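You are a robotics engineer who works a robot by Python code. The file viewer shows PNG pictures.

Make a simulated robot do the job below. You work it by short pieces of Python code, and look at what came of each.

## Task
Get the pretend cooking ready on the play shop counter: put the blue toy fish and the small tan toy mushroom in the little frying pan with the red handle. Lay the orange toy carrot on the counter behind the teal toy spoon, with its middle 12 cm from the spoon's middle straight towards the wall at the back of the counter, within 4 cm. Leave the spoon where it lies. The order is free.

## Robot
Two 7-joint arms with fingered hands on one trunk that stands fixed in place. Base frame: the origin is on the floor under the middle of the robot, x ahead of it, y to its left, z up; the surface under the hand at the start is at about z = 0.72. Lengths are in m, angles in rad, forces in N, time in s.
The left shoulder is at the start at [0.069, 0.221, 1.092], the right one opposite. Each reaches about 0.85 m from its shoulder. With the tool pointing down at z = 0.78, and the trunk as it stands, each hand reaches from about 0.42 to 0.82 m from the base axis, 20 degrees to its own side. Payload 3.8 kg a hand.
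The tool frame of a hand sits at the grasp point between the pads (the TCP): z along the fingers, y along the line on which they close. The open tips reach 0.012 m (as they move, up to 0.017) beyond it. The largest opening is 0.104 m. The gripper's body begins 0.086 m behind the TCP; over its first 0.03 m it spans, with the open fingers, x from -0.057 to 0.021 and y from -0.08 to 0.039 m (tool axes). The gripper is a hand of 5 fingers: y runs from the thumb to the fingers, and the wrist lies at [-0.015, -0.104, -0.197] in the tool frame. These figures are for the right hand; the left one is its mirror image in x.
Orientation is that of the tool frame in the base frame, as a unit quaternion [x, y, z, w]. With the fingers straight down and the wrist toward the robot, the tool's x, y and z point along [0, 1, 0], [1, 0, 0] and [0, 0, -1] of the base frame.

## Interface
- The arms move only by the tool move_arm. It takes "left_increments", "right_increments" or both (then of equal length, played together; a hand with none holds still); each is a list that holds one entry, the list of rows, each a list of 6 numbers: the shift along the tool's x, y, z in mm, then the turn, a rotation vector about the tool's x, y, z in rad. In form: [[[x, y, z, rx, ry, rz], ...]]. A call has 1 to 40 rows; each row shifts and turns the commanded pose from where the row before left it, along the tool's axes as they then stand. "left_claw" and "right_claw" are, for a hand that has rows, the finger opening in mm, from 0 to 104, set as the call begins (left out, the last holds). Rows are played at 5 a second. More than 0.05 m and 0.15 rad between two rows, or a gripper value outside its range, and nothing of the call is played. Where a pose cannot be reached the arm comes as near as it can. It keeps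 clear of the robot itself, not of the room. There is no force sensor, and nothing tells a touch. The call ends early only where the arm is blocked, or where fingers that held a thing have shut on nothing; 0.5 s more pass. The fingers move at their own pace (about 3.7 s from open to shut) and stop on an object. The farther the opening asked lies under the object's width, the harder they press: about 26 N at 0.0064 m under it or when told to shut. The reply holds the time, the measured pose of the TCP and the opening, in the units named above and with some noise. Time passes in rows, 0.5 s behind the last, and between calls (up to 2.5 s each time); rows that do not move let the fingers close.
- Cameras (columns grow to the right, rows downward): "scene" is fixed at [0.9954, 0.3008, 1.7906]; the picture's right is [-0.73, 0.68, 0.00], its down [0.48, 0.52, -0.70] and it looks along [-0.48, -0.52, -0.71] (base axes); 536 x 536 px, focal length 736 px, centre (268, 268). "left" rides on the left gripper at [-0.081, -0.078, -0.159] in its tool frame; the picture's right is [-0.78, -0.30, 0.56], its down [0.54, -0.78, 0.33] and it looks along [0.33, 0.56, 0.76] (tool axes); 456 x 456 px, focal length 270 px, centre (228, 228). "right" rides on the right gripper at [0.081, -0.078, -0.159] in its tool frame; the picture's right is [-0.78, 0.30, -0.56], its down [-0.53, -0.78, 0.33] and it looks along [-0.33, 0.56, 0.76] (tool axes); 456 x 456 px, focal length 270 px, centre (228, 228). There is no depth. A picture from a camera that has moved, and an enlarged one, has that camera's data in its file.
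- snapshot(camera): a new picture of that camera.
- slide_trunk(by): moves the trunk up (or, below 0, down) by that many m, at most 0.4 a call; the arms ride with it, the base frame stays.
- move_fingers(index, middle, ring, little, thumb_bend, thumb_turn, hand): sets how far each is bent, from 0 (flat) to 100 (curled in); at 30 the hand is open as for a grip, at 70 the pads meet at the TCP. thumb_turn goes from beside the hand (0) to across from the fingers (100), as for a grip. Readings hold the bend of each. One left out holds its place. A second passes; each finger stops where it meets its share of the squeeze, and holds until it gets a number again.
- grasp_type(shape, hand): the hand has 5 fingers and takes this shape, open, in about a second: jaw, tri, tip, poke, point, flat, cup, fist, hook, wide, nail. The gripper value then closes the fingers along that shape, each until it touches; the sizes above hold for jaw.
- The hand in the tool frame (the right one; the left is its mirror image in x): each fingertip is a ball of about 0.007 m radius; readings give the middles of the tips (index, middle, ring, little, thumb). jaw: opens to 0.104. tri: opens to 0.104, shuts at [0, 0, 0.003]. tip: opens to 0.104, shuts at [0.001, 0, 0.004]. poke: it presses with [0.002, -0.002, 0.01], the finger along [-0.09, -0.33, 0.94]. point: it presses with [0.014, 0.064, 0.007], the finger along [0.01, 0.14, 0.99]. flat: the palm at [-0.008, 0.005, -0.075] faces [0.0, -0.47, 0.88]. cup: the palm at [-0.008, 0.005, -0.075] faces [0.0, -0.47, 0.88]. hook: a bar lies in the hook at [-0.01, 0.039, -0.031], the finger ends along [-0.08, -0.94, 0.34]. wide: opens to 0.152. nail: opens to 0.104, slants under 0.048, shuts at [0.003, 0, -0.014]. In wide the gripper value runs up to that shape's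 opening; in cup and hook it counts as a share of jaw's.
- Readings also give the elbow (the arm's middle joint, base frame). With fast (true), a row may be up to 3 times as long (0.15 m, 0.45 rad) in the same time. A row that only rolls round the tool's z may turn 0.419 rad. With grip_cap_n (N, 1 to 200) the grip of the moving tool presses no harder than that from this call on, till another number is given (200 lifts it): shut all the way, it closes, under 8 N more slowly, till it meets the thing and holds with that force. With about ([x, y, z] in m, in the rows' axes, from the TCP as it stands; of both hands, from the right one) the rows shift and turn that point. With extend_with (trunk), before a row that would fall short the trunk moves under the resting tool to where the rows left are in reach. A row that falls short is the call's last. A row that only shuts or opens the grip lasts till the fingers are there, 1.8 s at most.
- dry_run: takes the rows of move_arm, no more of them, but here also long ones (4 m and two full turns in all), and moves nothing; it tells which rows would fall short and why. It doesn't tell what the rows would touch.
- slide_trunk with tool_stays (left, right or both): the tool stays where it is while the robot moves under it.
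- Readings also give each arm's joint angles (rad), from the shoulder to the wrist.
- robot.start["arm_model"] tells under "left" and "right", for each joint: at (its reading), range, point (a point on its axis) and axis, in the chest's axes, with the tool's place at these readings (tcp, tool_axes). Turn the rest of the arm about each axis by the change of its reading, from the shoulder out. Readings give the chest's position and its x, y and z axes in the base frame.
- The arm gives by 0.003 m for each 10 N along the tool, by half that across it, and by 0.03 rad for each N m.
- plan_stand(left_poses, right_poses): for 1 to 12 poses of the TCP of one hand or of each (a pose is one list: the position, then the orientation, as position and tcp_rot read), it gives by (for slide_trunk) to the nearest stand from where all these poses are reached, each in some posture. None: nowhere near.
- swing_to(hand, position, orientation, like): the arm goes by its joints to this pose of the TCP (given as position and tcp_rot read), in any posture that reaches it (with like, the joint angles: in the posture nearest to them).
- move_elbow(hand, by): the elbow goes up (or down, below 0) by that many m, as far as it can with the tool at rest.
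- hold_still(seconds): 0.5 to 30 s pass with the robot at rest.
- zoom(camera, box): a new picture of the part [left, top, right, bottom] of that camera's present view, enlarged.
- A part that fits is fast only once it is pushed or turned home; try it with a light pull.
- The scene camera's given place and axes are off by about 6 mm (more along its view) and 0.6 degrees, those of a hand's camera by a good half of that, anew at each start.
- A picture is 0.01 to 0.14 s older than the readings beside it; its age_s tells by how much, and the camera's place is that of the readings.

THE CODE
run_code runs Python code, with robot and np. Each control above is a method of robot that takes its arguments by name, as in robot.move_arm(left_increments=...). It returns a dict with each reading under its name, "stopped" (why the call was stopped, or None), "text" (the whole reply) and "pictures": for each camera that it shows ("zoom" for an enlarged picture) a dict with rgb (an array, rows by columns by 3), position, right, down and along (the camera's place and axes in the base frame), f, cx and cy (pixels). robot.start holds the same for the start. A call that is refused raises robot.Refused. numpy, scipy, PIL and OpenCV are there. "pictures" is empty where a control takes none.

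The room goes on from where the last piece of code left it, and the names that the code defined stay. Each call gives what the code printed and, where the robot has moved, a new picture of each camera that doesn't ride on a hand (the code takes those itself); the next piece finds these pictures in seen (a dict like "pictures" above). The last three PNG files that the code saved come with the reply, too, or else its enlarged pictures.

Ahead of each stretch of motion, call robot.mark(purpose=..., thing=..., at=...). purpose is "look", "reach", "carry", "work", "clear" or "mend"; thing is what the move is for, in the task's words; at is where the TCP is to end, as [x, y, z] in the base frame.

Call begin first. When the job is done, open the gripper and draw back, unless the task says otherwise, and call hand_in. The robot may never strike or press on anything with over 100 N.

Request:
begin()

```text
The code runs in /workdir/runs/start0.
time: 0.0
left_position: [0.582, -0.0074, 0.9866]
left_tcp_rot: [0.707, 0.708, 0.001, 0.0]
left_gripper_width: 0.1039
left_shape: jaw
left_bend: [30.0, 30.0, 30.0, 30.0, 30.0, 97.0]
left_fingertips: [[-0.0059, 0.0579, 0.0028], [0.0113, 0.0586, 0.0042], [0.0279, 0.0603, 0.0002], [0.0429, 0.0571, -0.0188], [0.0002, -0.0597, 0.002]]
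left_joint angles: [1.337, 0.117, -0.773, 1.627, 0.435, -1.885, 0.826]
left_elbow: [0.3408, 0.2349, 0.9892]
right_position: [0.3727, -0.4347, 0.9973]
right_tcp_rot: [0.707, 0.707, 0.0, 0.0]
right_gripper_width: 0.1037
right_shape: jaw
right_bend: [30.0, 30.0, 30.0, 30.0, 30.0, 97.0]
right_fingertips: [[0.0059, 0.058, 0.0033], [-0.0108, 0.0583, 0.0039], [-0.0288, 0.0589, -0.0001], [-0.0434, 0.057, -0.0188], [-0.0012, -0.0592, 0.002]]
right_joint angles: [1.054, 2.342, -0.808, 2.257, 2.009, -0.768, 0.093]
right_elbow: [-0.0584, -0.4455, 1.2302]
trunk travel left (down, up): [-0.176, 0.281]
chest position: [0.0301, -0.0006, 1.1002]
chest axes: [[0.9787, -0.0002, -0.2052], [0.0002, 1.0, 0.0001], [0.2052, -0.0001, 0.9787]]
at 0 s; pictures: scene
```

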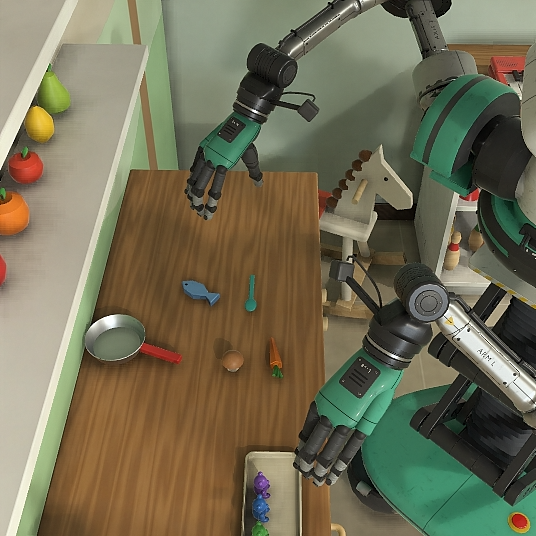

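```python
import numpy as np, json
from PIL import Image
s=robot.start
print({k:v for k,v in s.items() if k not in('pictures','text')})
print({k:{a:b for a,b in v.items() if a!='rgb'} for k,v in s['pictures'].items()})
def save(p,name,scale=1):
    im=Image.fromarray(np.asarray(p['rgb']).astype(np.uint8))
    if scale!=1: im=im.resize((int(im.width*scale),int(im.height*scale)),Image.LANCZOS)
    im.save(name)
z=robot.zoom(camera='scene',box=[70,220,330,480])
print(z['text'])
Z0=z['pictures']['zoom']
print({a:b for a,b in Z0.items() if a!='rgb'},Z0['rgb'].shape)
save(Z0,'z0.png')
L0=robot.snapshot(camera='left')['pictures']['left']
R0=robot.snapshot(camera='right')['pictures']['right']
save(L0,'l0.png',2);save(R0,'r0.png',2)
```

```text
{'stopped': None, 'time': 0.0, 'left_position': [0.582, -0.0074, 0.9866], 'left_tcp_rot': [0.707, 0.708, 0.001, 0.0], 'left_gripper_width': 0.1039, 'left_shape': 'jaw', 'left_bend': [30.0, 30.0, 30.0, 30.0, 30.0, 97.0], 'left_fingertips': [[-0.0059, 0.0579, 0.0028], [0.0113, 0.0586, 0.0042], [0.0279, 0.0603, 0.0002], [0.0429, 0.0571, -0.0188], [0.0002, -0.0597, 0.002]], 'left_joint angles': [1.337, 0.117, -0.773, 1.627, 0.435, -1.885, 0.826], 'left_elbow': [0.3408, 0.2349, 0.9892], 'right_position': [0.3727, -0.4347, 0.9973], 'right_tcp_rot': [0.707, 0.707, 0.0, 0.0], 'right_gripper_width': 0.1037, 'right_shape': 'jaw', 'right_bend': [30.0, 30.0, 30.0, 30.0, 30.0, 97.0], 'right_fingertips': [[0.0059, 0.058, 0.0033], [-0.0108, 0.0583, 0.0039], [-0.0288, 0.0589, -0.0001], [-0.0434, 0.057, -0.0188], [-0.0012, -0.0592, 0.002]], 'right_joint angles': [1.054, 2.342, -0.808, 2.257, 2.009, -0.768, 0.093], 'right_elbow': [-0.0584, -0.4455, 1.2302], 'trunk travel left (down, up)': [-0.176, 0.281], 'chest position': [0.0301, -0.0006, 1.1002], 'chest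 axes': [[0.9787, -0.0002, -0.2052], [0.0002, 1.0, 0.0001], [0.2052, -0.0001, 0.9787]], 'arm_model': {'left': {'at': [1.33692, 0.11729, -0.77353, 1.62595, 0.43389, -1.88496, 0.82606], 'range': [[-1.15192, 2.96706], [-0.40143, 2.56563], [-2.56563, 2.56563], [0.03491, 2.51327], [-2.86234, 2.86234], [-2.00713, 2.00713], [-3.00197, 3.00197]], 'point': [[0.0397, 0.1522, 0.0002], [0.0397, 0.2212, 0.0002], [0.1243, 0.2315, -0.0199], [0.3291, 0.2349, -0.0469], [0.3781, 0.1638, 0.0197], [0.4208, 0.0078, 0.1733], [0.4622, 0.0078, 0.1371]], 'axis': [[0.0, -1.0, 0.0001], [0.2315, 0.0001, 0.9728], [-0.9662, -0.117, 0.2299], [-0.0803, -0.7106, -0.699], [-0.1914, 0.6992, -0.6888], [-0.4841, -0.6777, -0.5534], [-0.7528, 0.0003, 0.6582]], 'slides': [False, False, False, False, False, False, False], 'tcp': [0.5635, -0.0072, 0.0017], 'tool_axes': [[0.0003, 1.0, -0.0001], [0.9787, -0.0003, 0.2051], [0.2051, -0.0001, -0.9787]]}, 'right': {'at': [1.05348, 2.34293, -0.80826, 2.25706, 2.0087, -0.76829, 0.0918], 'range': [[-1.15192, 2.96706], [-0.40143, 2.56563], [-2.56563, 2.56563], [0.03491, 2.51327], [-2.86234, 2.86234], [-2.00713, 2.00713], [-3.00197, 3.00197]], 'point': [[0.0397, -0.152, 0.0002], [0.0397, -0.221, 0.0002], [-0.0134, -0.2837, 0.0305], [-0.114, -0.4451, 0.1112], [-0.0084, -0.4643, 0.1305], [0.2139, -0.4501, 0.1412], [0.2553, -0.4501, 0.105]], 'axis': [[0.0, -1.0, 0.0001], [-0.4944, -0.0001, -0.8692], [-0.6065, -0.7163, 0.345], [-0.0726, 0.482, 0.8731], [0.9968, 0.0635, 0.0478], [0.0602, -0.9958, 0.0691], [0.7529, -0.0002, -0.6581]], 'slides': [False, False, False, False, False, False, False], 'tcp': [0.3566, -0.4351, -0.0304], 'tool_axes': [[0.0002, 1.0, -0.0001], [0.9787, -0.0001, 0.2052], [0.2052, -0.0001, -0.9787]]}}}
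{'scene': {'position': array([0.9954, 0.3008, 1.7906]), 'right': array([-0.7327,  0.6805,  0.    ]), 'down': array([ 0.484 ,  0.5211, -0.703 ]), 'along': array([-0.4784, -0.5151, -0.7112]), 'f': 736.3, 'cx': 268.0, 'cy': 268.0, 'age_s': 0.04}, 'right': {'position': array([ 0.2949, -0.353 ,  1.1547]), 'right': array([ 0.2956, -0.7762,  0.557 ]), 'down': array([-0.7767, -0.5347, -0.3329]), 'along': array([ 0.5562, -0.3341, -0.7609]), 'f': 270.0, 'cx': 228.0, 'cy': 228.0, 'age_s': 0.05}, 'left': {'position': array([ 0.5025, -0.0889,  1.1437]), 'right': array([-0.2969, -0.7755, -0.5571]), 'down': array([-0.7757,  0.5362, -0.333 ]), 'along': array([ 0.557 ,  0.3333, -0.7607]), 'f': 270.0, 'cx': 228.0, 'cy': 228.0, 'age_s': 0.014}}
2.06 times; it has an f, cx and cy of its own
{'position': array([0.9954, 0.3008, 1.7906]), 'right': array([-0.7327,  0.6805,  0.    ]), 'down': array([ 0.484 ,  0.5211, -0.703 ]), 'along': array([-0.4784, -0.5151, -0.7112]), 'f': 1518.0, 'cx': 408.2, 'cy': 99.0, 'age_s': 0.04} (536, 536, 3)
at 0 s; pictures: z0.png, l0.png, r0.png
```

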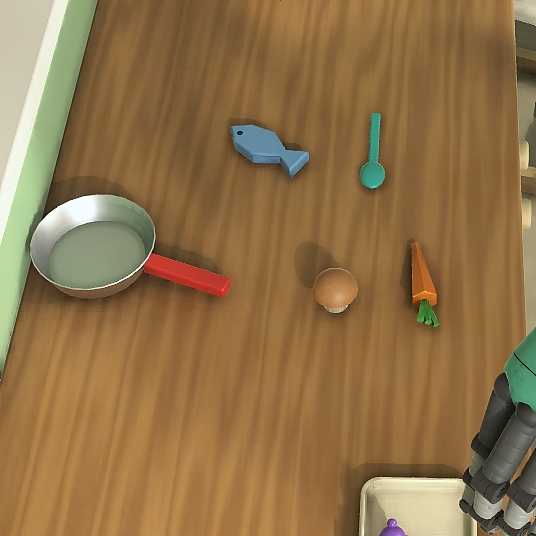

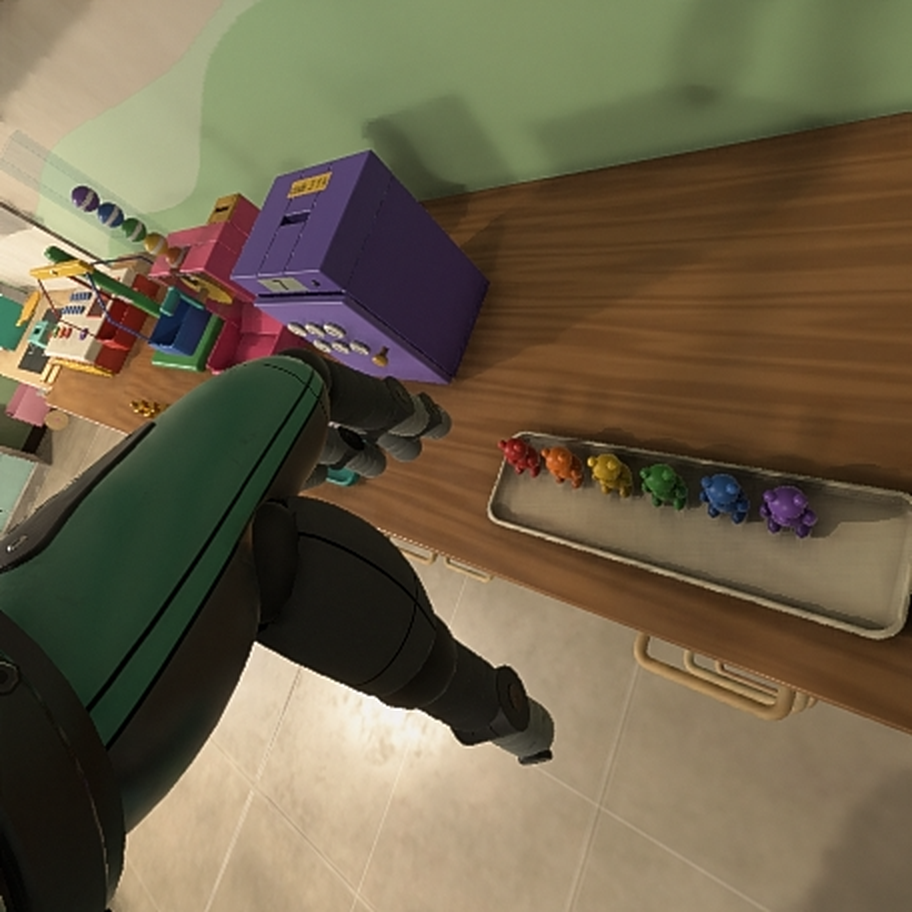

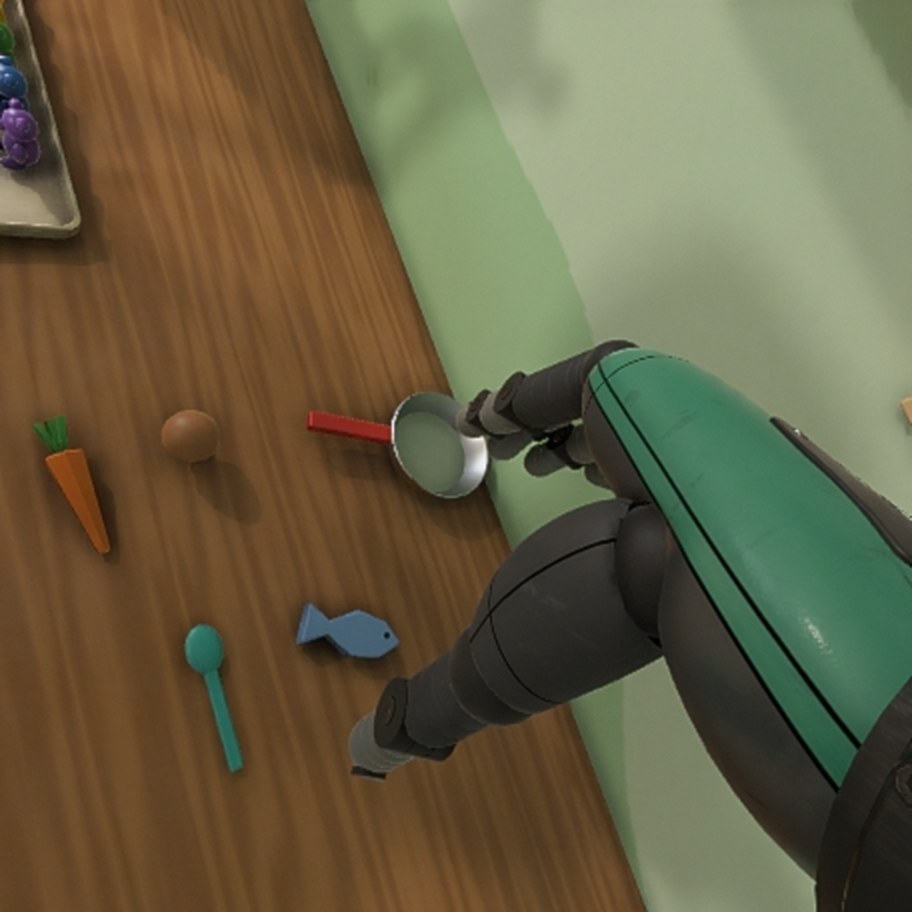

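```python
def zm(cam,box):
    return robot.zoom(camera=cam,box=box)['pictures']['zoom']
def ray(p,u,v):
    d=np.array(p['along'])+np.array(p['right'])*(u-p['cx'])/p['f']+np.array(p['down'])*(v-p['cy'])/p['f']
    return np.array(p['position']),d/np.linalg.norm(d)
def onz(p,u,v,z):
    o,d=ray(p,u,v);return o+d*(z-o[2])/d[2]
def proj(p,X):
    d=np.array(X)-p['position'];a=d@p['along']
    return np.array([p['cx']+p['f']*(d@p['right'])/a,p['cy']+p['f']*(d@p['down'])/a])
def tri(*obs):
    A=np.zeros((3,3));b=np.zeros(3);rs=[]
    for p,u,v in obs:
        o,d=ray(p,u,v);M=np.eye(3)-np.outer(d,d);A+=M;b+=M@o;rs.append((o,M))
    X=np.linalg.solve(A,b)
    return X.round(4),[round(float(np.linalg.norm(M@(X-o))),4) for o,M in rs]
def mont(ps,name,scale=1):
    ims=[Image.fromarray(np.asarray(p['rgb']).astype(np.uint8)) for p in ps]
    W=sum(i.width for i in ims);H=max(i.height for i in ims)
    o=Image.new('RGB',(W,H));x=0
    for i in ims:o.paste(i,(x,0));x+=i.width
    if scale!=1:o=o.resize((int(W*scale),int(H*scale)),Image.LANCZOS)
    o.save(name)
S0=s['pictures']['scene']
Sa=zm('scene',[170,245,270,345]);Ra=zm('right',[80,270,210,400])
Sb=zm('scene',[205,310,305,410]);Rb=zm('right',[5,175,135,305])
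Sc=zm('scene',[78,290,188,400]);Rc=zm('right',[145,170,255,280])
mont([Sa,Ra],'a.png');mont([Sb,Rb],'b.png');mont([Sc,Rc],'c.png')
```

```text
at 0 s; pictures: a.png, b.png, c.png
```

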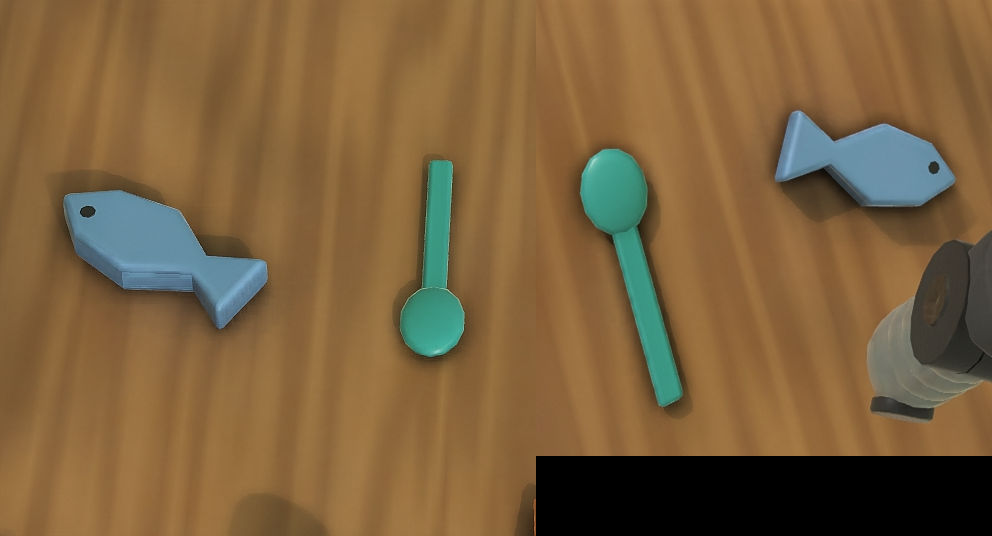

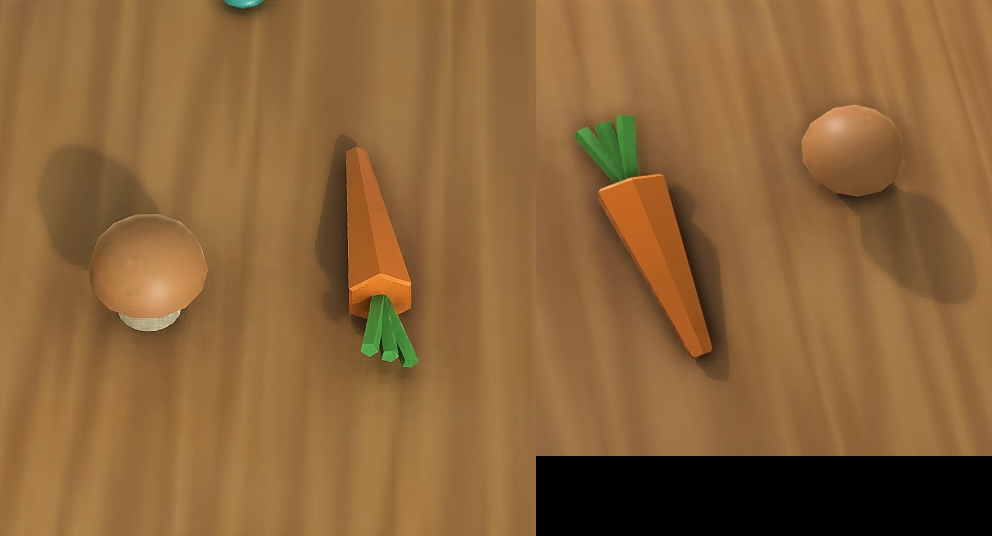

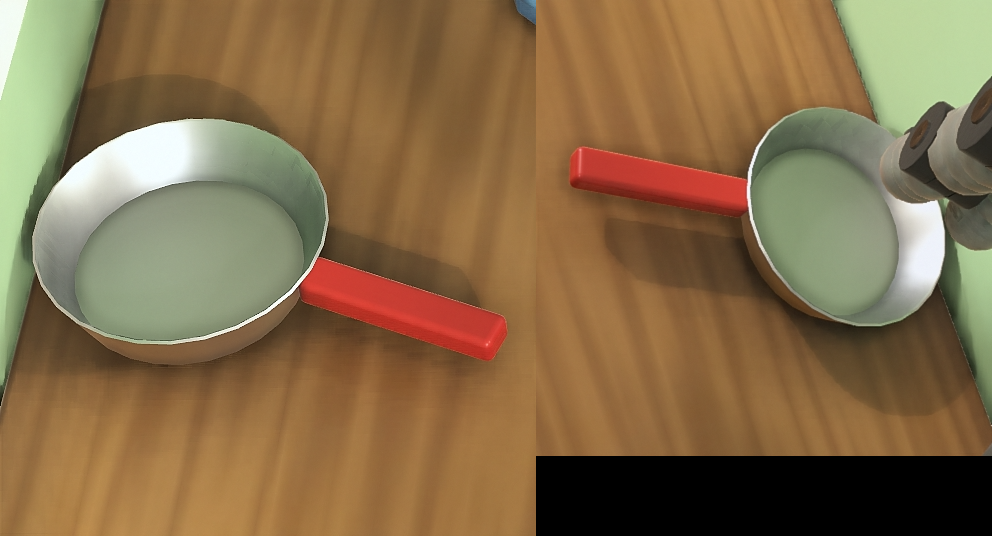

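```python
np.set_printoptions(precision=4,suppress=True)
def T(n,S,a,R,b): 
    r=tri((S,*a),(R,b[0]-536,b[1]));print(n,r);return r[0]
eye=T('eye',Sa,(87.5,211.5),Ra,(934,167.5))
T('tail1',Sa,(265,262),Ra,(779,180))
T('tail2',Sa,(219,313),Ra,(799,113))
T('spoon end',Sa,(441,161),Ra,(671,403))
T('spoon bowl',Sa,(432.5,321),Ra,(614,191))
T('mush',Sb,(148,266),Rb,(853,150.5))
T('carrot tip',Sb,(357,149),Rb,(702,354))
T('carrot top ridge',Sb,(380,274),Rb,(638,177))
T('leaf',Sb,(390,356),Rb,(604,125))
T('leaf',Sb,(410,362),Rb,(582,132))
T('leaf',Sb,(369,350),Rb,(625,118))
T('handle end',Sc,(498,332),Rc,(578,167))
# wall line
for uv in [(104,0),(0,405)]: print('wallS',onz(Sc,*uv,0.72))
for uv in [(131,171),(40,527),(317,172),(330,530)]: print('S0',onz(S0,*uv,0.72))
for uv in [(305/2,0),(646/2,911/2),(440/2,368/2)]: print('wallR',onz(R0,*uv,0.72))
for uv in [(911/2,112/2),(420/2,201/2)]: print('wallL',onz(L0,*uv,0.72))
```

```text
eye (array([ 0.4204, -0.5533,  0.7099]), [0.0056, 0.0056])
tail1 (array([ 0.386 , -0.4861,  0.7095]), [0.0085, 0.0085])
tail2 (array([ 0.4154, -0.4797,  0.7094]), [0.0069, 0.0069])
spoon end (array([ 0.2944, -0.4885,  0.6985]), [0.0093, 0.0093])
spoon bowl (array([ 0.3561, -0.4248,  0.7059]), [0.0091, 0.0091])
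mush (array([ 0.4831, -0.332 ,  0.7311]), [0.0087, 0.0087])
carrot tip (array([ 0.3857, -0.3318,  0.7136]), [0.0096, 0.0096])
carrot top ridge (array([ 0.4285, -0.2763,  0.7337]), [0.0086, 0.0086])
leaf (array([ 0.4437, -0.2539,  0.7244]), [0.0095, 0.0095])
leaf (array([ 0.4384, -0.2494,  0.7209]), [0.0097, 0.0097])
leaf (array([ 0.4489, -0.2584,  0.7279]), [0.0096, 0.0096])
handle end (array([ 0.5516, -0.4014,  0.729 ]), [0.0065, 0.0065])
wallS [ 0.5624 -0.6575  0.72  ]
wallS [ 0.7049 -0.5122  0.72  ]
S0 [ 0.293  -0.9286  0.72  ]
S0 [ 0.9046 -0.3052  0.72  ]
S0 [-0.0246 -0.6285  0.72  ]
S0 [ 0.5857 -0.0025  0.72  ]
wallR [ 1.0674 -0.1242  0.72  ]
wallR [ 0.2979 -0.8969  0.72  ]
wallR [ 0.7001 -0.4876  0.72  ]
wallL [ 0.8359 -0.3643  0.72  ]
wallL [1.2081 0.0097 0.72  ]
at 0 s; pictures: none, as the robot has not moved
```

```python
from scipy.spatial.transform import Rotation as Rot
from PIL import ImageDraw
def tips(r,h='right'):
    R=Rot.from_quat(r[h+'_tcp_rot']);return np.array(r[h+'_position'])+R.apply(np.array(r[h+'_fingertips']))
def over(p,pts,rad=0.007,col=(255,0,0)):
    im=Image.fromarray(np.asarray(p['rgb']).astype(np.uint8));d=ImageDraw.Draw(im)
    for X in pts:
        u,v=proj(p,X);r=max(1,p['f']*rad/((np.array(X)-p['position'])@p['along']))
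        d.ellipse([u-r,v-r,u+r,v+r],outline=col)
    q=dict(p);q['rgb']=np.array(im);return q
Sd=zm('scene',[175,135,275,235]);Se=zm('scene',[280,400,380,500])
Rd=zm('right',[215,170,305,260]);Re=zm('right',[150,320,240,410])
mont([over(Sd,tips(s)),over(Se,tips(s,'left'))],'a.png',1.5)
mont([over(Rd,tips(s)),over(Re,tips(s))],'b.png',1.5)
Sf=zm('scene',[0,0,220,220]);save(Sf,'c.png')
def an(X): return np.array([(X[0]+X[1])/2**.5,(X[0]-X[1])/2**.5,X[2]])
for z in (1.0,1.1,1.2,1.3): print(z,an(onz(S0,148,45,z)),an(onz(S0,62,44,z)),an(onz(S0,20,500,z)))
```

```text
1.0 [-0.5301  0.8033  1.    ] [-0.5275  0.9895  1.    ] [0.5214 0.7914 1.    ]
1.1 [-0.3471  0.7639  1.1   ] [-0.3449  0.9265  1.1   ] [0.5714 0.7535 1.1   ]
1.2 [-0.1641  0.7244  1.2   ] [-0.1622  0.8635  1.2   ] [0.6214 0.7155 1.2   ]
1.3 [0.0189 0.6849 1.3   ] [0.0204 0.8004 1.3   ] [0.6714 0.6775 1.3   ]
at 0 s; pictures: a.png, b.png, c.png
```

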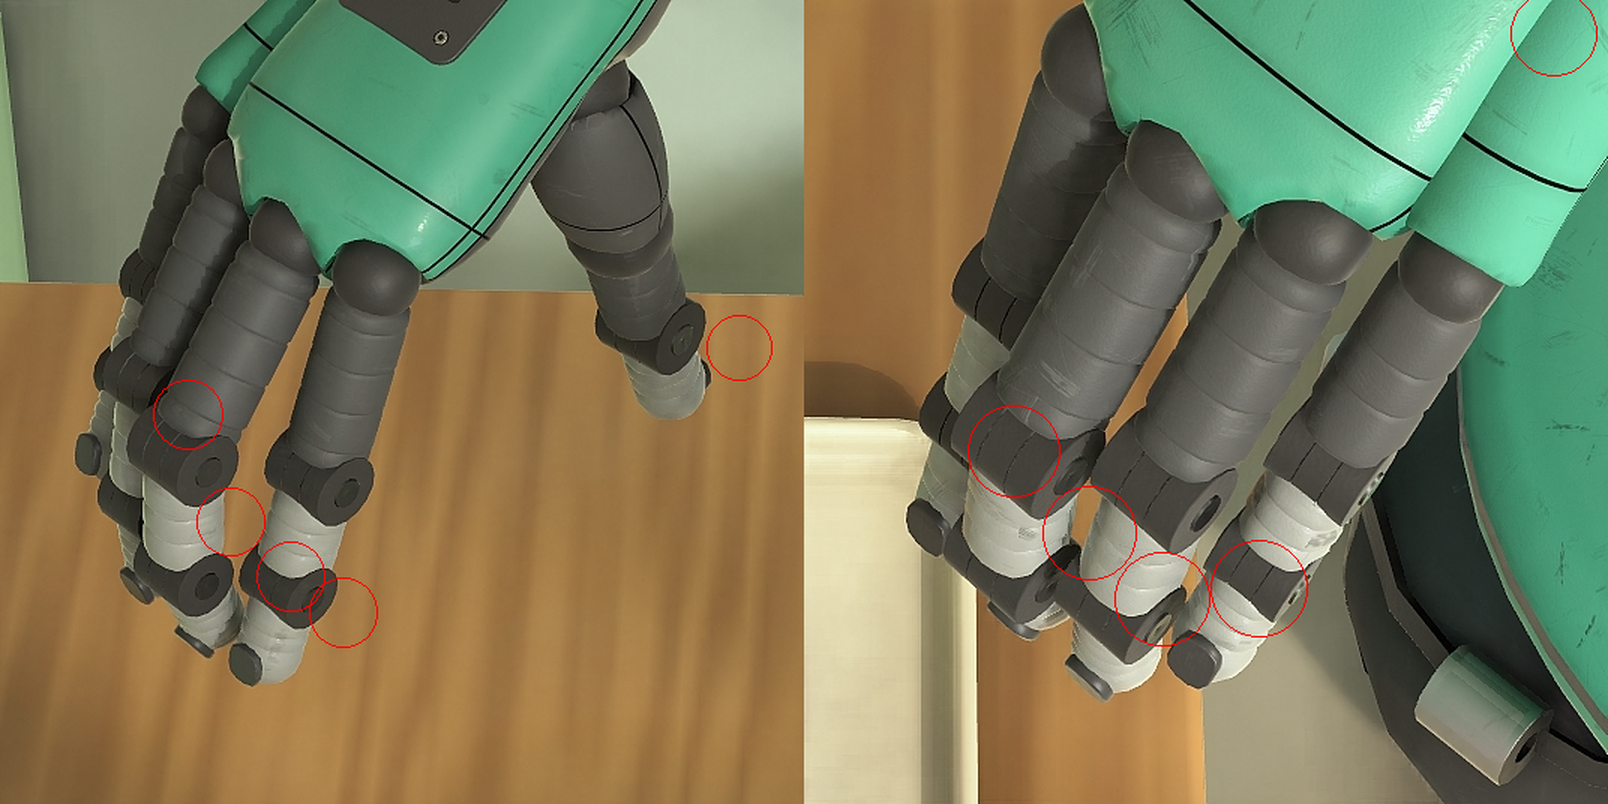

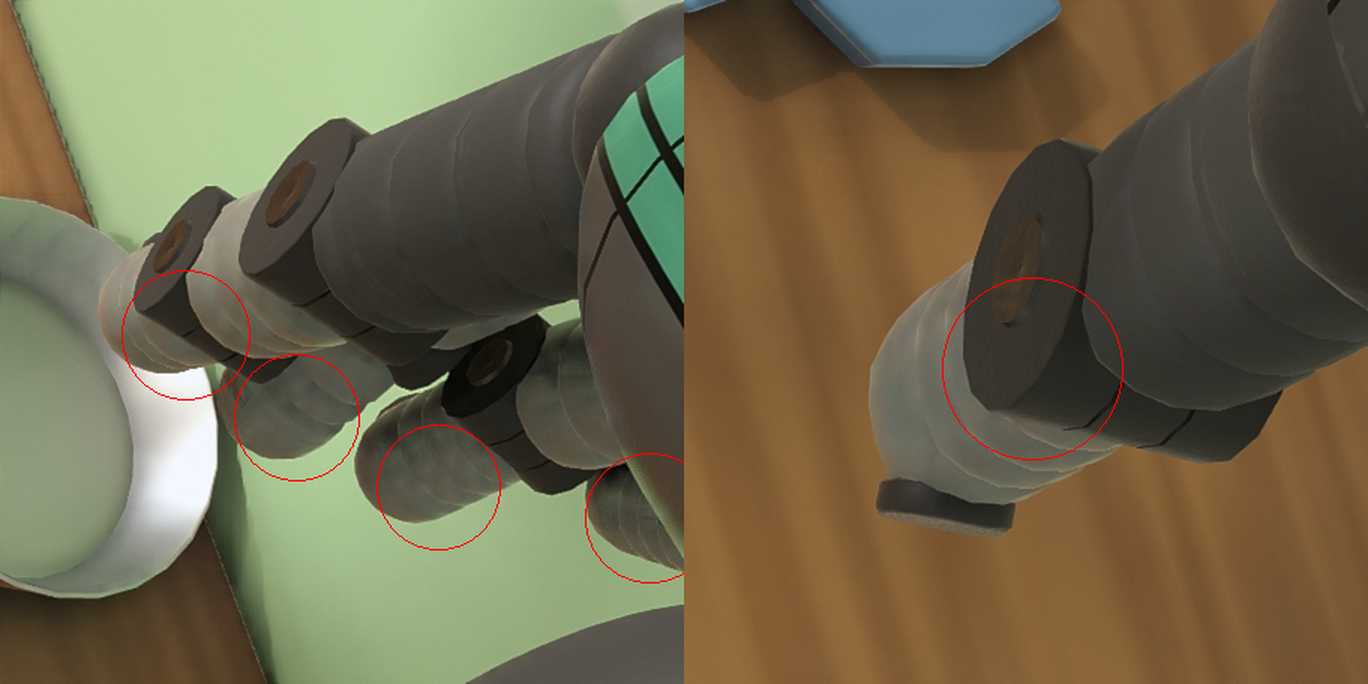

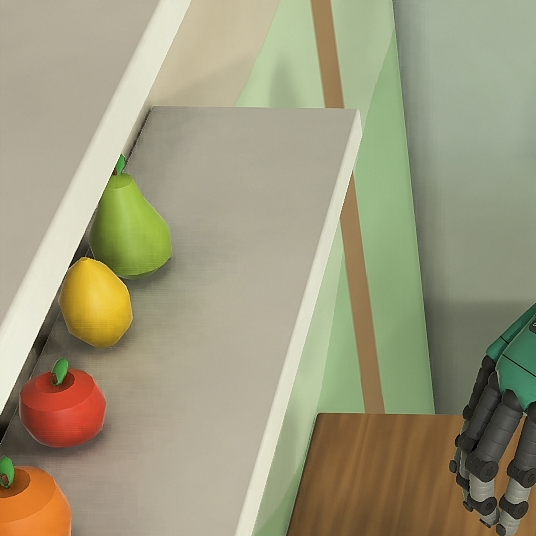

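```python
from scipy.optimize import least_squares
def corr(p,c):
    # c: 3 shift + 3 rot in the camera's own axes
    A=np.array([p['right'],p['down'],p['along']]).T
    q=dict(p);q['position']=np.array(p['position'])+A@c[:3]
    B=A@Rot.from_rotvec(c[3:]).as_matrix()
    q['right'],q['down'],q['along']=B.T
    return q
tr=tips(s);tl=tips(s,'left')
known=[('S',Sd,(272/1.5,652/1.5),tr[0]),('S',Sd,(670/1.5,386/1.5),tr[4]),('S',Sd,(208/1.5,618/1.5),tr[1]),
('S',Se,(409/1.5,645/1.5),tl[3]),('S',Se,(311/1.5,655/1.5),tl[2]),('S',Se,(229/1.5,590/1.5),tl[1]),
('R',Rd,(163/1.5,310/1.5),tr[0]),('R',Rd,(280/1.5,397/1.5),tr[1]),('R',Rd,(417/1.5,460/1.5),tr[2]),('R',Re,(276/1.5,400/1.5),tr[4])]
feat={}
def F(n,S,a,R,b): feat[n]=[('S',S,a),('R',R,(b[0]-536,b[1]))]
F('eye',Sa,(87.5,211.5),Ra,(934,167.5))
F('tail1',Sa,(265,262),Ra,(779,180))
F('tail2',Sa,(219,313),Ra,(799,113))
F('spoon end',Sa,(441,161),Ra,(671,403))
F('spoon bowl',Sa,(432.5,321),Ra,(614,191))
F('mush',Sb,(148,266),Rb,(853,150.5))
F('carrot tip',Sb,(357,149),Rb,(702,354))
F('carrot ridge',Sb,(380,274),Rb,(638,177))
F('leaf1',Sb,(390,356),Rb,(604,125))
F('leaf2',Sb,(410,362),Rb,(582,132))
F('leaf3',Sb,(369,350),Rb,(625,118))
F('handle end',Sc,(498,332),Rc,(578,167))
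def perr(p,uv,X):
    d=(np.array(X)-p['position'])@p['along']
    return (proj(p,X)-np.array(uv))*d/p['f']
def bundle():
    names=list(feat)
    x0=np.concatenate([np.zeros(12)]+[tri(*[(p,*uv) for c,p,uv in feat[n]])[0] for n in names])
    def res(x):
        C={'S':x[:6],'R':x[6:12]}
        r=[x[:3]/[.005,.005,.01],x[3:6]/.01,x[6:9]/[.003,.003,.005],x[9:12]/.005]
        for c,p,uv,X in known: r.append(perr(corr(p,C[c]),uv,X)/.002)
        for i,n in enumerate(names):
            for c,p,uv in feat[n]: r.append(perr(corr(p,C[c]),uv,x[12+3*i:15+3*i])/.001)
        return np.concatenate(r)
    o=least_squares(res,x0,x_scale=0.01)
    return o.x[:6],o.x[6:12],{n:o.x[12+3*i:15+3*i] for i,n in enumerate(names)},o
cS,cR,P,o=bundle()
print(cS,cR,o.cost);print(o.fun.round(1))
for n in P:print(n,P[n])
```

```text
[ 0.0007 -0.0011  0.0074  0.006   0.0108  0.0068] [ 0.0028  0.0017  0.0064 -0.0011  0.0012  0.0003] 6.251063874999998
[ 0.1 -0.2  0.7  0.6  1.1  0.7  0.9  0.6  1.3 -0.2  0.2  0.1 -0.1  0.2
 -0.2 -0.   0.9  0.  -0.4 -0.1 -0.4  0.   0.2 -0.1 -0.2  0.2 -0.3  0.1
  0.2  0.6  0.9 -0.4 -0.3 -0.2 -0.3 -0.   0.7  0.3  0.7 -0.  -0.4 -0.2
 -0.4  0.   0.   0.   0.  -0.  -0.1 -0.  -0.1  0.   0.5  0.1  0.5 -0.
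 -0.1 -0.  -0.1  0.  -0.9 -0.1 -0.8  0.1  0.1  0.   0.1 -0.   0.3  0.
  0.2 -0.   0.3  0.   0.3 -0.  -0.1 -0.1 -0.1  0. ]
eye [ 0.4123 -0.5405  0.7351]
tail1 [ 0.3794 -0.4776  0.7319]
tail2 [ 0.4076 -0.4721  0.7308]
spoon end [ 0.2923 -0.4783  0.7234]
spoon bowl [ 0.3506 -0.42    0.7246]
mush [ 0.4738 -0.3325  0.743 ]
carrot tip [ 0.3791 -0.3315  0.7261]
carrot ridge [ 0.4211 -0.2781  0.7433]
leaf1 [ 0.4361 -0.2562  0.7332]
leaf2 [ 0.431  -0.2517  0.7296]
leaf3 [ 0.4412 -0.2606  0.7368]
handle end [ 0.5396 -0.4     0.7429]
at 0 s; pictures: none, as the robot has not moved
```

```python
cSa,cSb,cSc,cS0=[corr(p,cS) for p in (Sa,Sb,Sc,S0)]
cRa,cRb,cRc,cR0=[corr(p,cR) for p in (Ra,Rb,Rc,R0)]
fishS=[(65,197),(122,191),(181,210),(206,256),(265,261),(219,315),(193,274),(124,271),(75,238)]
fishR=[(955,181),(920,205),(866,204),(831,164),(780,181),(798,112),(834,141),(884,124),(932,143)]
for a,b in zip(fishS,fishR): print('fish',onz(cSa,*a,.734),onz(cRa,b[0]-536,b[1],.734),tri((cSa,*a),(cRa,b[0]-536,b[1])))
X=onz(cSa,124,271,.734)
for z in (.718,.72,.722,.724):print(z,proj(cSa,[X[0],X[1],z]))
def circ(obs):
    def res(x):
        return [np.linalg.norm(onz(p,u,v,x[2])[:2]-x[:2])-x[3] for p,u,v in obs]
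    o=least_squares(res,[.58,-.51,.74,.05]);return o.x,np.abs(o.fun).max()
rim=[(cSc,*q) for q in [(33,245),(60,175),(130,128),(200,118),(270,133),(318,175),(328,215),(300,283),(240,326),(160,343),(85,328),(45,290)]]+[(cRc,u-536,v) for u,v in [(747,190),(765,133),(822,107),(870,118),(944,240),(925,300),(865,326),(810,307),(765,255)]]
print('rim',circ(rim))
bot=[(cSc,*q) for q in [(75,280),(100,222),(150,190),(205,181),(265,197),(303,250)]]+[(cRc,u-536,v) for u,v in [(805,148),(850,163),(885,200),(899,250),(885,297),(770,160)]]
print('bottom',circ(bot))
m=P['mush'];print('mush diam',118*((m-cSb['position'])@cSb['along'])/cSb['f'],'stem',62*((m-cSb['position'])@cSb['along'])/cSb['f'],'vert',104*((m-cSb['position'])@cSb['along'])/cSb['f'])
print('stem foot front',onz(cSb,150,331,.72))
for uv in [(599,190),(663,175),(693,357),(711,350)]: print('carrot',onz(cRb,uv[0]-536,uv[1],.733 if uv[1]<300 else .725))
for uv in [(349,290),(411,283)]: print('carrot',onz(cSb,*uv,.737))
for uv in [(104,0),(0,405)]: print('wallS',an(onz(corr(Sc,cS),*uv,0.72)))
for uv in [(131,171),(40,527),(317,172),(330,530)]: print('S0',an(onz(cS0,*uv,0.72)))
for uv in [(305/2,0),(646/2,911/2),(440/2,368/2)]: print('wallR',an(onz(cR0,*uv,0.72)))
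print('spoon',onz(cSa,441,160,.723),onz(cSa,432,357,.723),onz(cRa,671-536,405,.723),onz(cRa,607-536,149,.723))
```

```text
fish [ 0.413  -0.5525  0.734 ] [ 0.4117 -0.5539  0.734 ] (array([ 0.412 , -0.5544,  0.7321]), [0.0003, 0.0003])
fish [ 0.3957 -0.5404  0.734 ] [ 0.395  -0.5414  0.734 ] (array([ 0.3951, -0.5416,  0.7329]), [0.0003, 0.0003])
fish [ 0.3862 -0.5179  0.734 ] [ 0.3853 -0.5169  0.734 ] (array([ 0.3857, -0.5177,  0.7334]), [0.0006, 0.0006])
fish [ 0.3945 -0.4938  0.734 ] [ 0.3938 -0.4945  0.734 ] (array([ 0.394 , -0.4947,  0.733 ]), [0.0001, 0.0001])
fish [ 0.3805 -0.4771  0.734 ] [ 0.3785 -0.4769  0.734 ] (array([ 0.3792, -0.478 ,  0.732 ]), [0.0006, 0.0006])
fish [ 0.4099 -0.4684  0.734 ] [ 0.4072 -0.4709  0.734 ] (array([ 0.4079, -0.4716,  0.7302]), [0.0004, 0.0004])
fish [ 0.4037 -0.4902  0.734 ] [ 0.4031 -0.4914  0.734 ] (array([ 0.4032, -0.4915,  0.7329]), [0.0004, 0.0004])
fish [ 0.421  -0.5086  0.734 ] [ 0.4198 -0.5101  0.734 ] (array([ 0.4201, -0.5103,  0.7323]), [0.0004, 0.0004])
fish [ 0.4235 -0.5337  0.734 ] [ 0.4224 -0.5359  0.734 ] (array([ 0.4226, -0.536 ,  0.7322]), [0.0007, 0.0007])
0.718 [127.0313 300.7896]
0.72 [126.657 297.097]
0.722 [126.282  293.3972]
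0.724 [125.9062 289.69  ]
rim (array([ 0.5965, -0.5176,  0.747 ,  0.0549]), np.float64(0.0009939773873760827))
bottom (array([ 0.5968, -0.5181,  0.7228,  0.0433]), np.float64(0.0010160397996376025))
mush diam 0.03922263510001775 stem 0.02060850318814492 vert 0.03456910212204954
stem foot front [ 0.4803 -0.3259  0.72  ]
carrot [ 0.4137 -0.2697  0.733 ]
carrot [ 0.4298 -0.2824  0.733 ]
carrot [ 0.377  -0.3295  0.725 ]
carrot [ 0.382  -0.3331  0.725 ]
carrot [ 0.4292 -0.2831  0.737 ]
carrot [ 0.4122 -0.271   0.737 ]
wallS [-0.0849  0.8472  0.72  ]
wallS [0.1196 0.8473 0.72  ]
S0 [-0.4703  0.8444  0.72  ]
S0 [0.408  0.8451 0.72  ]
S0 [-0.4789  0.4061  0.72  ]
S0 [0.4014 0.4064 0.72  ]
wallR [0.6575 0.8459 0.72  ]
wallR [-0.423   0.8475  0.72  ]
wallR [0.1461 0.8428 0.72  ]
spoon [ 0.2918 -0.479   0.723 ] [ 0.3615 -0.4082  0.723 ] [ 0.2917 -0.4787  0.723 ] [ 0.3635 -0.4096  0.723 ]
at 0 s; pictures: none, as the robot has not moved
```

```python
def Rz(psi,tx=0,ty=0):
    p=np.radians(psi);y=np.array([np.cos(p),np.sin(p),0]);z=np.array([0,0,-1.]);x=np.cross(y,z)
    return Rot.from_matrix(np.array([x,y,z]).T)*Rot.from_rotvec(np.radians([tx,ty,0]))
pan=np.array([.5966,-.518,.723])
for psi in (13,-20,-45,-75,-95):
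    print(psi,robot.plan_stand(right_poses=[list(pan+[0,0,.012])+list(Rz(psi).as_quat())])['text'])
robot.mark(purpose='reach',thing='blue toy fish',at=[0.4045,-0.521,0.733])
r=robot.grasp_type(shape='tri',hand='right');print(r['text'])
Sd=zm('scene',[175,135,275,235]);R1=robot.snapshot(camera='right')['pictures']['right']
mont([over(corr(Sd,cS),tips(r)),over(corr(R1,cR),tips(r))],'a.png',1.5)
```

```text
13 by: -0.1
-20 by: -0.1
-45 by: -0.1
-75 by: -0.1
-95 by: -0.1
time: 0.9
left_position: [0.5819, -0.0074, 0.9866]
left_tcp_rot: [0.707, 0.708, 0.001, 0.0]
left_gripper_width: 0.1039
left_shape: jaw
left_bend: [30.0, 30.0, 30.0, 30.0, 30.0, 97.0]
left_fingertips: [[-0.0059, 0.0579, 0.0028], [0.0113, 0.0586, 0.0042], [0.0279, 0.0603, 0.0002], [0.0429, 0.0571, -0.0188], [0.0002, -0.0597, 0.002]]
left_joint angles: [1.337, 0.117, -0.773, 1.627, 0.435, -1.885, 0.826]
left_elbow: [0.3408, 0.2349, 0.9892]
right_position: [0.3728, -0.4346, 0.9973]
right_tcp_rot: [0.707, 0.707, 0.0, 0.0]
right_gripper_width: 0.1021
right_shape: tri
right_bend: [31.0, 30.0, 92.0, 92.0, 30.0, 97.0]
right_fingertips: [[0.0082, 0.0582, 0.0031], [-0.0089, 0.0586, 0.0039], [-0.0255, -0.0082, -0.0518], [-0.0368, -0.009, -0.0561], [-0.0012, -0.0592, 0.002]]
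right_joint angles: [1.054, 2.344, -0.808, 2.257, 2.009, -0.768, 0.093]
right_elbow: [-0.0584, -0.4455, 1.2302]
trunk travel left (down, up): [-0.176, 0.281]
chest position: [0.0301, -0.0006, 1.1002]
chest axes: [[0.9787, 0.0, -0.2052], [0.0, 1.0, 0.0001], [0.2052, -0.0001, 0.9787]]
at 1 s; pictures: scene, a.png
```

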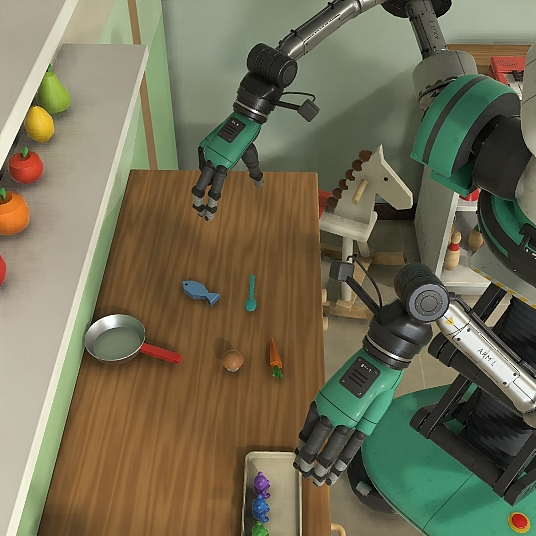

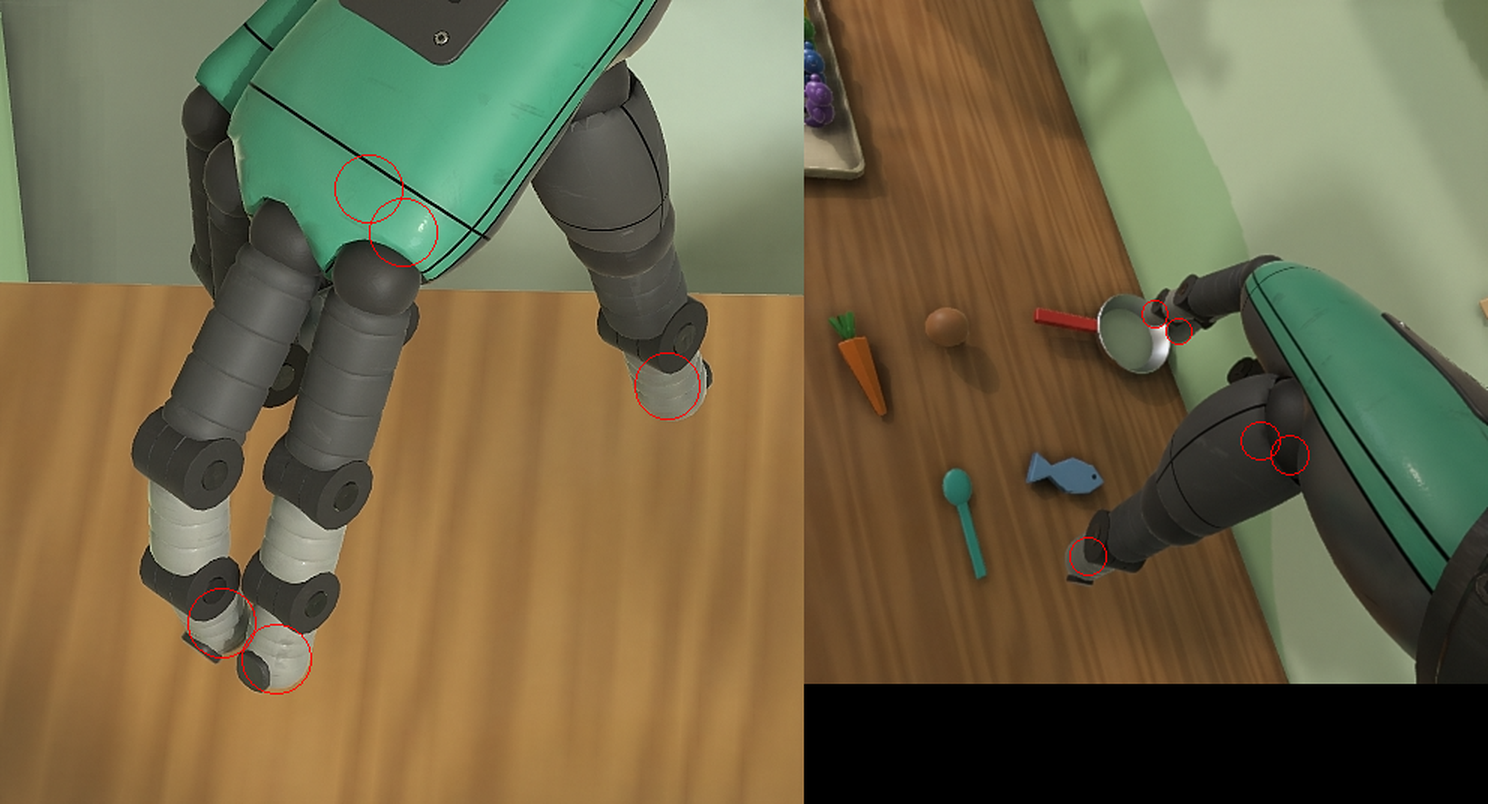

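```python
from scipy.spatial.transform import Slerp
cur=[np.array(r['right_position']),Rot.from_quat(r['right_tcp_rot'])]
def rows_from(poses,start=None):
    p,R=start or cur;rows=[]
    for q,Q in poses:
        rows.append([float(v) for v in list(R.inv().apply(np.array(q)-p)*1000)+list((R.inv()*Q).as_rotvec())]);p,R=np.array(q),Q
    return rows
def dry(poses):
    try: print(robot.dry_run(right_increments=[rows_from(poses)])['text'])
    except robot.Refused as e: print('refused',e)
fishc=np.array([.403,-.514]);fax=np.array([.226,-.974])
g=fishc+fax*.008
for psi in (13,-45,-75,-95):
    print(psi);dry([([*g,.80],Rz(13)),([*g,.735],Rz(13)),([*g,.80],Rz(13)),([*pan[:2],.80],Rz(psi)),([*pan[:2],.738],Rz(psi))])
ps=[[*g,.735]+list(Rz(13).as_quat()),[*pan[:2],.738]+list(Rz(-80).as_quat()),[.474,-.333,.75]+list(Rz(-20).as_quat()),[.605,-.49,.75]+list(Rz(-20).as_quat()),[.41,-.29,.737]+list(Rz(-38).as_quat()),[.41,-.53,.737]+list(Rz(-45).as_quat())]
print(robot.plan_stand(right_poses=ps)['text'])
```

```text
13
every row is in reach
right fingertips at the last pose, as now bent (base frame): [[0.651, -0.498, 0.735], [0.656, -0.514, 0.734], [0.594, -0.545, 0.789], [0.596, -0.557, 0.794], [0.539, -0.532, 0.736]]
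-45
every row is in reach
right fingertips at the last pose, as now bent (base frame): [[0.643, -0.554, 0.735], [0.632, -0.567, 0.734], [0.573, -0.531, 0.789], [0.564, -0.538, 0.794], [0.554, -0.477, 0.736]]
-75
every row is in reach
right fingertips at the last pose, as now bent (base frame): [[0.619, -0.573, 0.735], [0.603, -0.578, 0.734], [0.57, -0.517, 0.789], [0.558, -0.52, 0.794], [0.581, -0.462, 0.736]]
-95
every row is in reach
right fingertips at the last pose, as now bent (base frame): [[0.599, -0.577, 0.735], [0.582, -0.577, 0.734], [0.572, -0.509, 0.789], [0.56, -0.506, 0.794], [0.601, -0.46, 0.736]]
by: 0.0
at 1 s; pictures: scene
```

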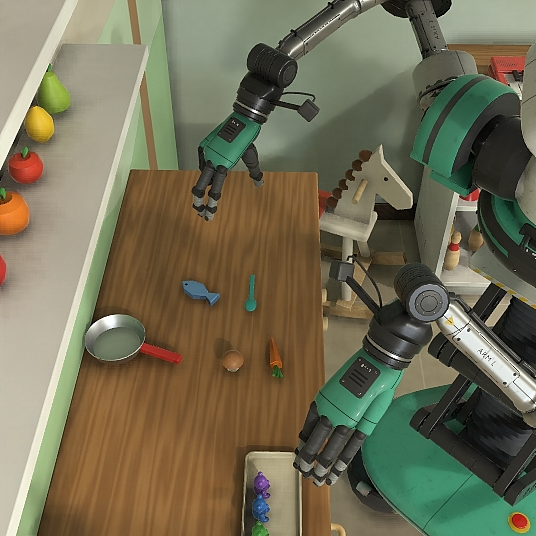

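```python
def path(wps,vmax=.04,wmax=.13,blend=.03,nmin=2):
    """flowing path from cur through wps [(pos,Rot)], corners rounded, eased at both ends"""
    pts=[cur[0]]+[np.array(w[0],float) for w in wps];Rs=[cur[1]]+[w[1] for w in wps]
    L=[max(np.linalg.norm(pts[i+1]-pts[i])/vmax,(Rs[i].inv()*Rs[i+1]).magnitude()/wmax,1e-6) for i in range(len(wps))]
    t=np.r_[0,np.cumsum(L)];sl=Slerp(t,Rot.concatenate(Rs));pts=np.array(pts)
    def lin(u): return np.array([np.interp(u,t,pts[:,k]) for k in range(3)])
    def at(u):
        for i in range(1,len(t)-1):
            b=min(blend/vmax,L[i-1]/2,L[i]/2)
            if abs(u-t[i])<b:
                w=(u-t[i]+b)/(2*b);return (1-w)**2*lin(t[i]-b)+2*w*(1-w)*pts[i]+w*w*lin(t[i]+b)
        return lin(u)
    n=nmin
    while True:
        v=np.array([min(1,(i+1)/3,(n-i)/3) for i in range(n)])
        if v.sum()>=t[-1]:break
        n+=1
    us=np.minimum(np.cumsum(v)/v.sum()*t[-1],t[-1])
    return [(at(u),sl(u)) for u in us]
def show(r):
    print('t',r['time'],'stopped',r['stopped'])
    for k in ('position','tcp_rot','gripper_width','bend','fingertips','joint angles','elbow'):print(' ',k,r['right_'+k])
    print('  err',np.array(r['right_position'])-cur[0],np.degrees((cur[1].inv()*Rot.from_quat(r['right_tcp_rot'])).as_rotvec()),'chest',r['chest position'])
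    print('  tips',tips(r)[[0,1,4]].round(4).tolist())
    ex=[l for l in r['text'].split('\n') if not l.startswith(('left_','right_','time','chest','trunk'))]
    if ex:print(ex)
def play(poses,claw=None,**kw):
    global r
    a=dict(right_increments=[rows_from(poses)],**kw)
    if claw is not None:a['right_claw']=claw
    r=robot.move_arm(**a)
    cur[0],cur[1]=np.array(poses[-1][0],float),poses[-1][1]
    show(r);return r
robot.mark(purpose='reach',thing='blue toy fish',at=[*g,0.735])
play(path([([*g,.775],Rz(13))]),claw=56)
R2=robot.snapshot(camera='right')['pictures']['right']
fishP=[[.412,-.5544,.733],[.3951,-.5416,.733],[.3857,-.5177,.733],[.394,-.4947,.733],[.3792,-.478,.732],[.4079,-.4716,.731],[.4032,-.4915,.733],[.4201,-.5103,.733],[.4226,-.536,.733]]
R2z=zm('right',[130,180,290,340]);S2=zm('scene',[150,215,250,315])
save(over(over(corr(R2,cR),fishP,.001),tips(r)),'a.png',2)
mont([over(over(corr(S2,cS),fishP,.001),tips(r)),over(over(corr(R2z,cR),fishP,.001),tips(r))],'b.png',1.5)
```

```text
t 3.2 stopped None
  position [0.4039, -0.5229, 0.7742]
  tcp_rot [0.622, 0.783, 0.001, 0.001]
  gripper_width 0.0553
  bend [48.0, 49.0, 95.0, 96.0, 50.0, 100.0]
  fingertips [[0.0081, 0.0347, 0.0037], [-0.0093, 0.0354, 0.004], [-0.0252, -0.0072, -0.0544], [-0.0359, -0.0078, -0.0617], [-0.0004, -0.0356, 0.0031]]
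  joint angles [1.096, 1.881, -1.417, 1.808, 2.089, -0.45, -0.639]
  elbow [0.025, -0.51, 1.1329]
  err [-0.0009 -0.0011 -0.0008] [-0.161  -0.0183 -0.0741] chest [0.0301, -0.0007, 1.1002]
  tips [[0.4359, -0.5072, 0.7706], [0.4405, -0.5239, 0.7703], [0.3693, -0.5313, 0.771]]
["right joints allow a turn about the tool's z of: [0.0, -2.618]"]
at 3 s; pictures: scene, a.png, b.png
```

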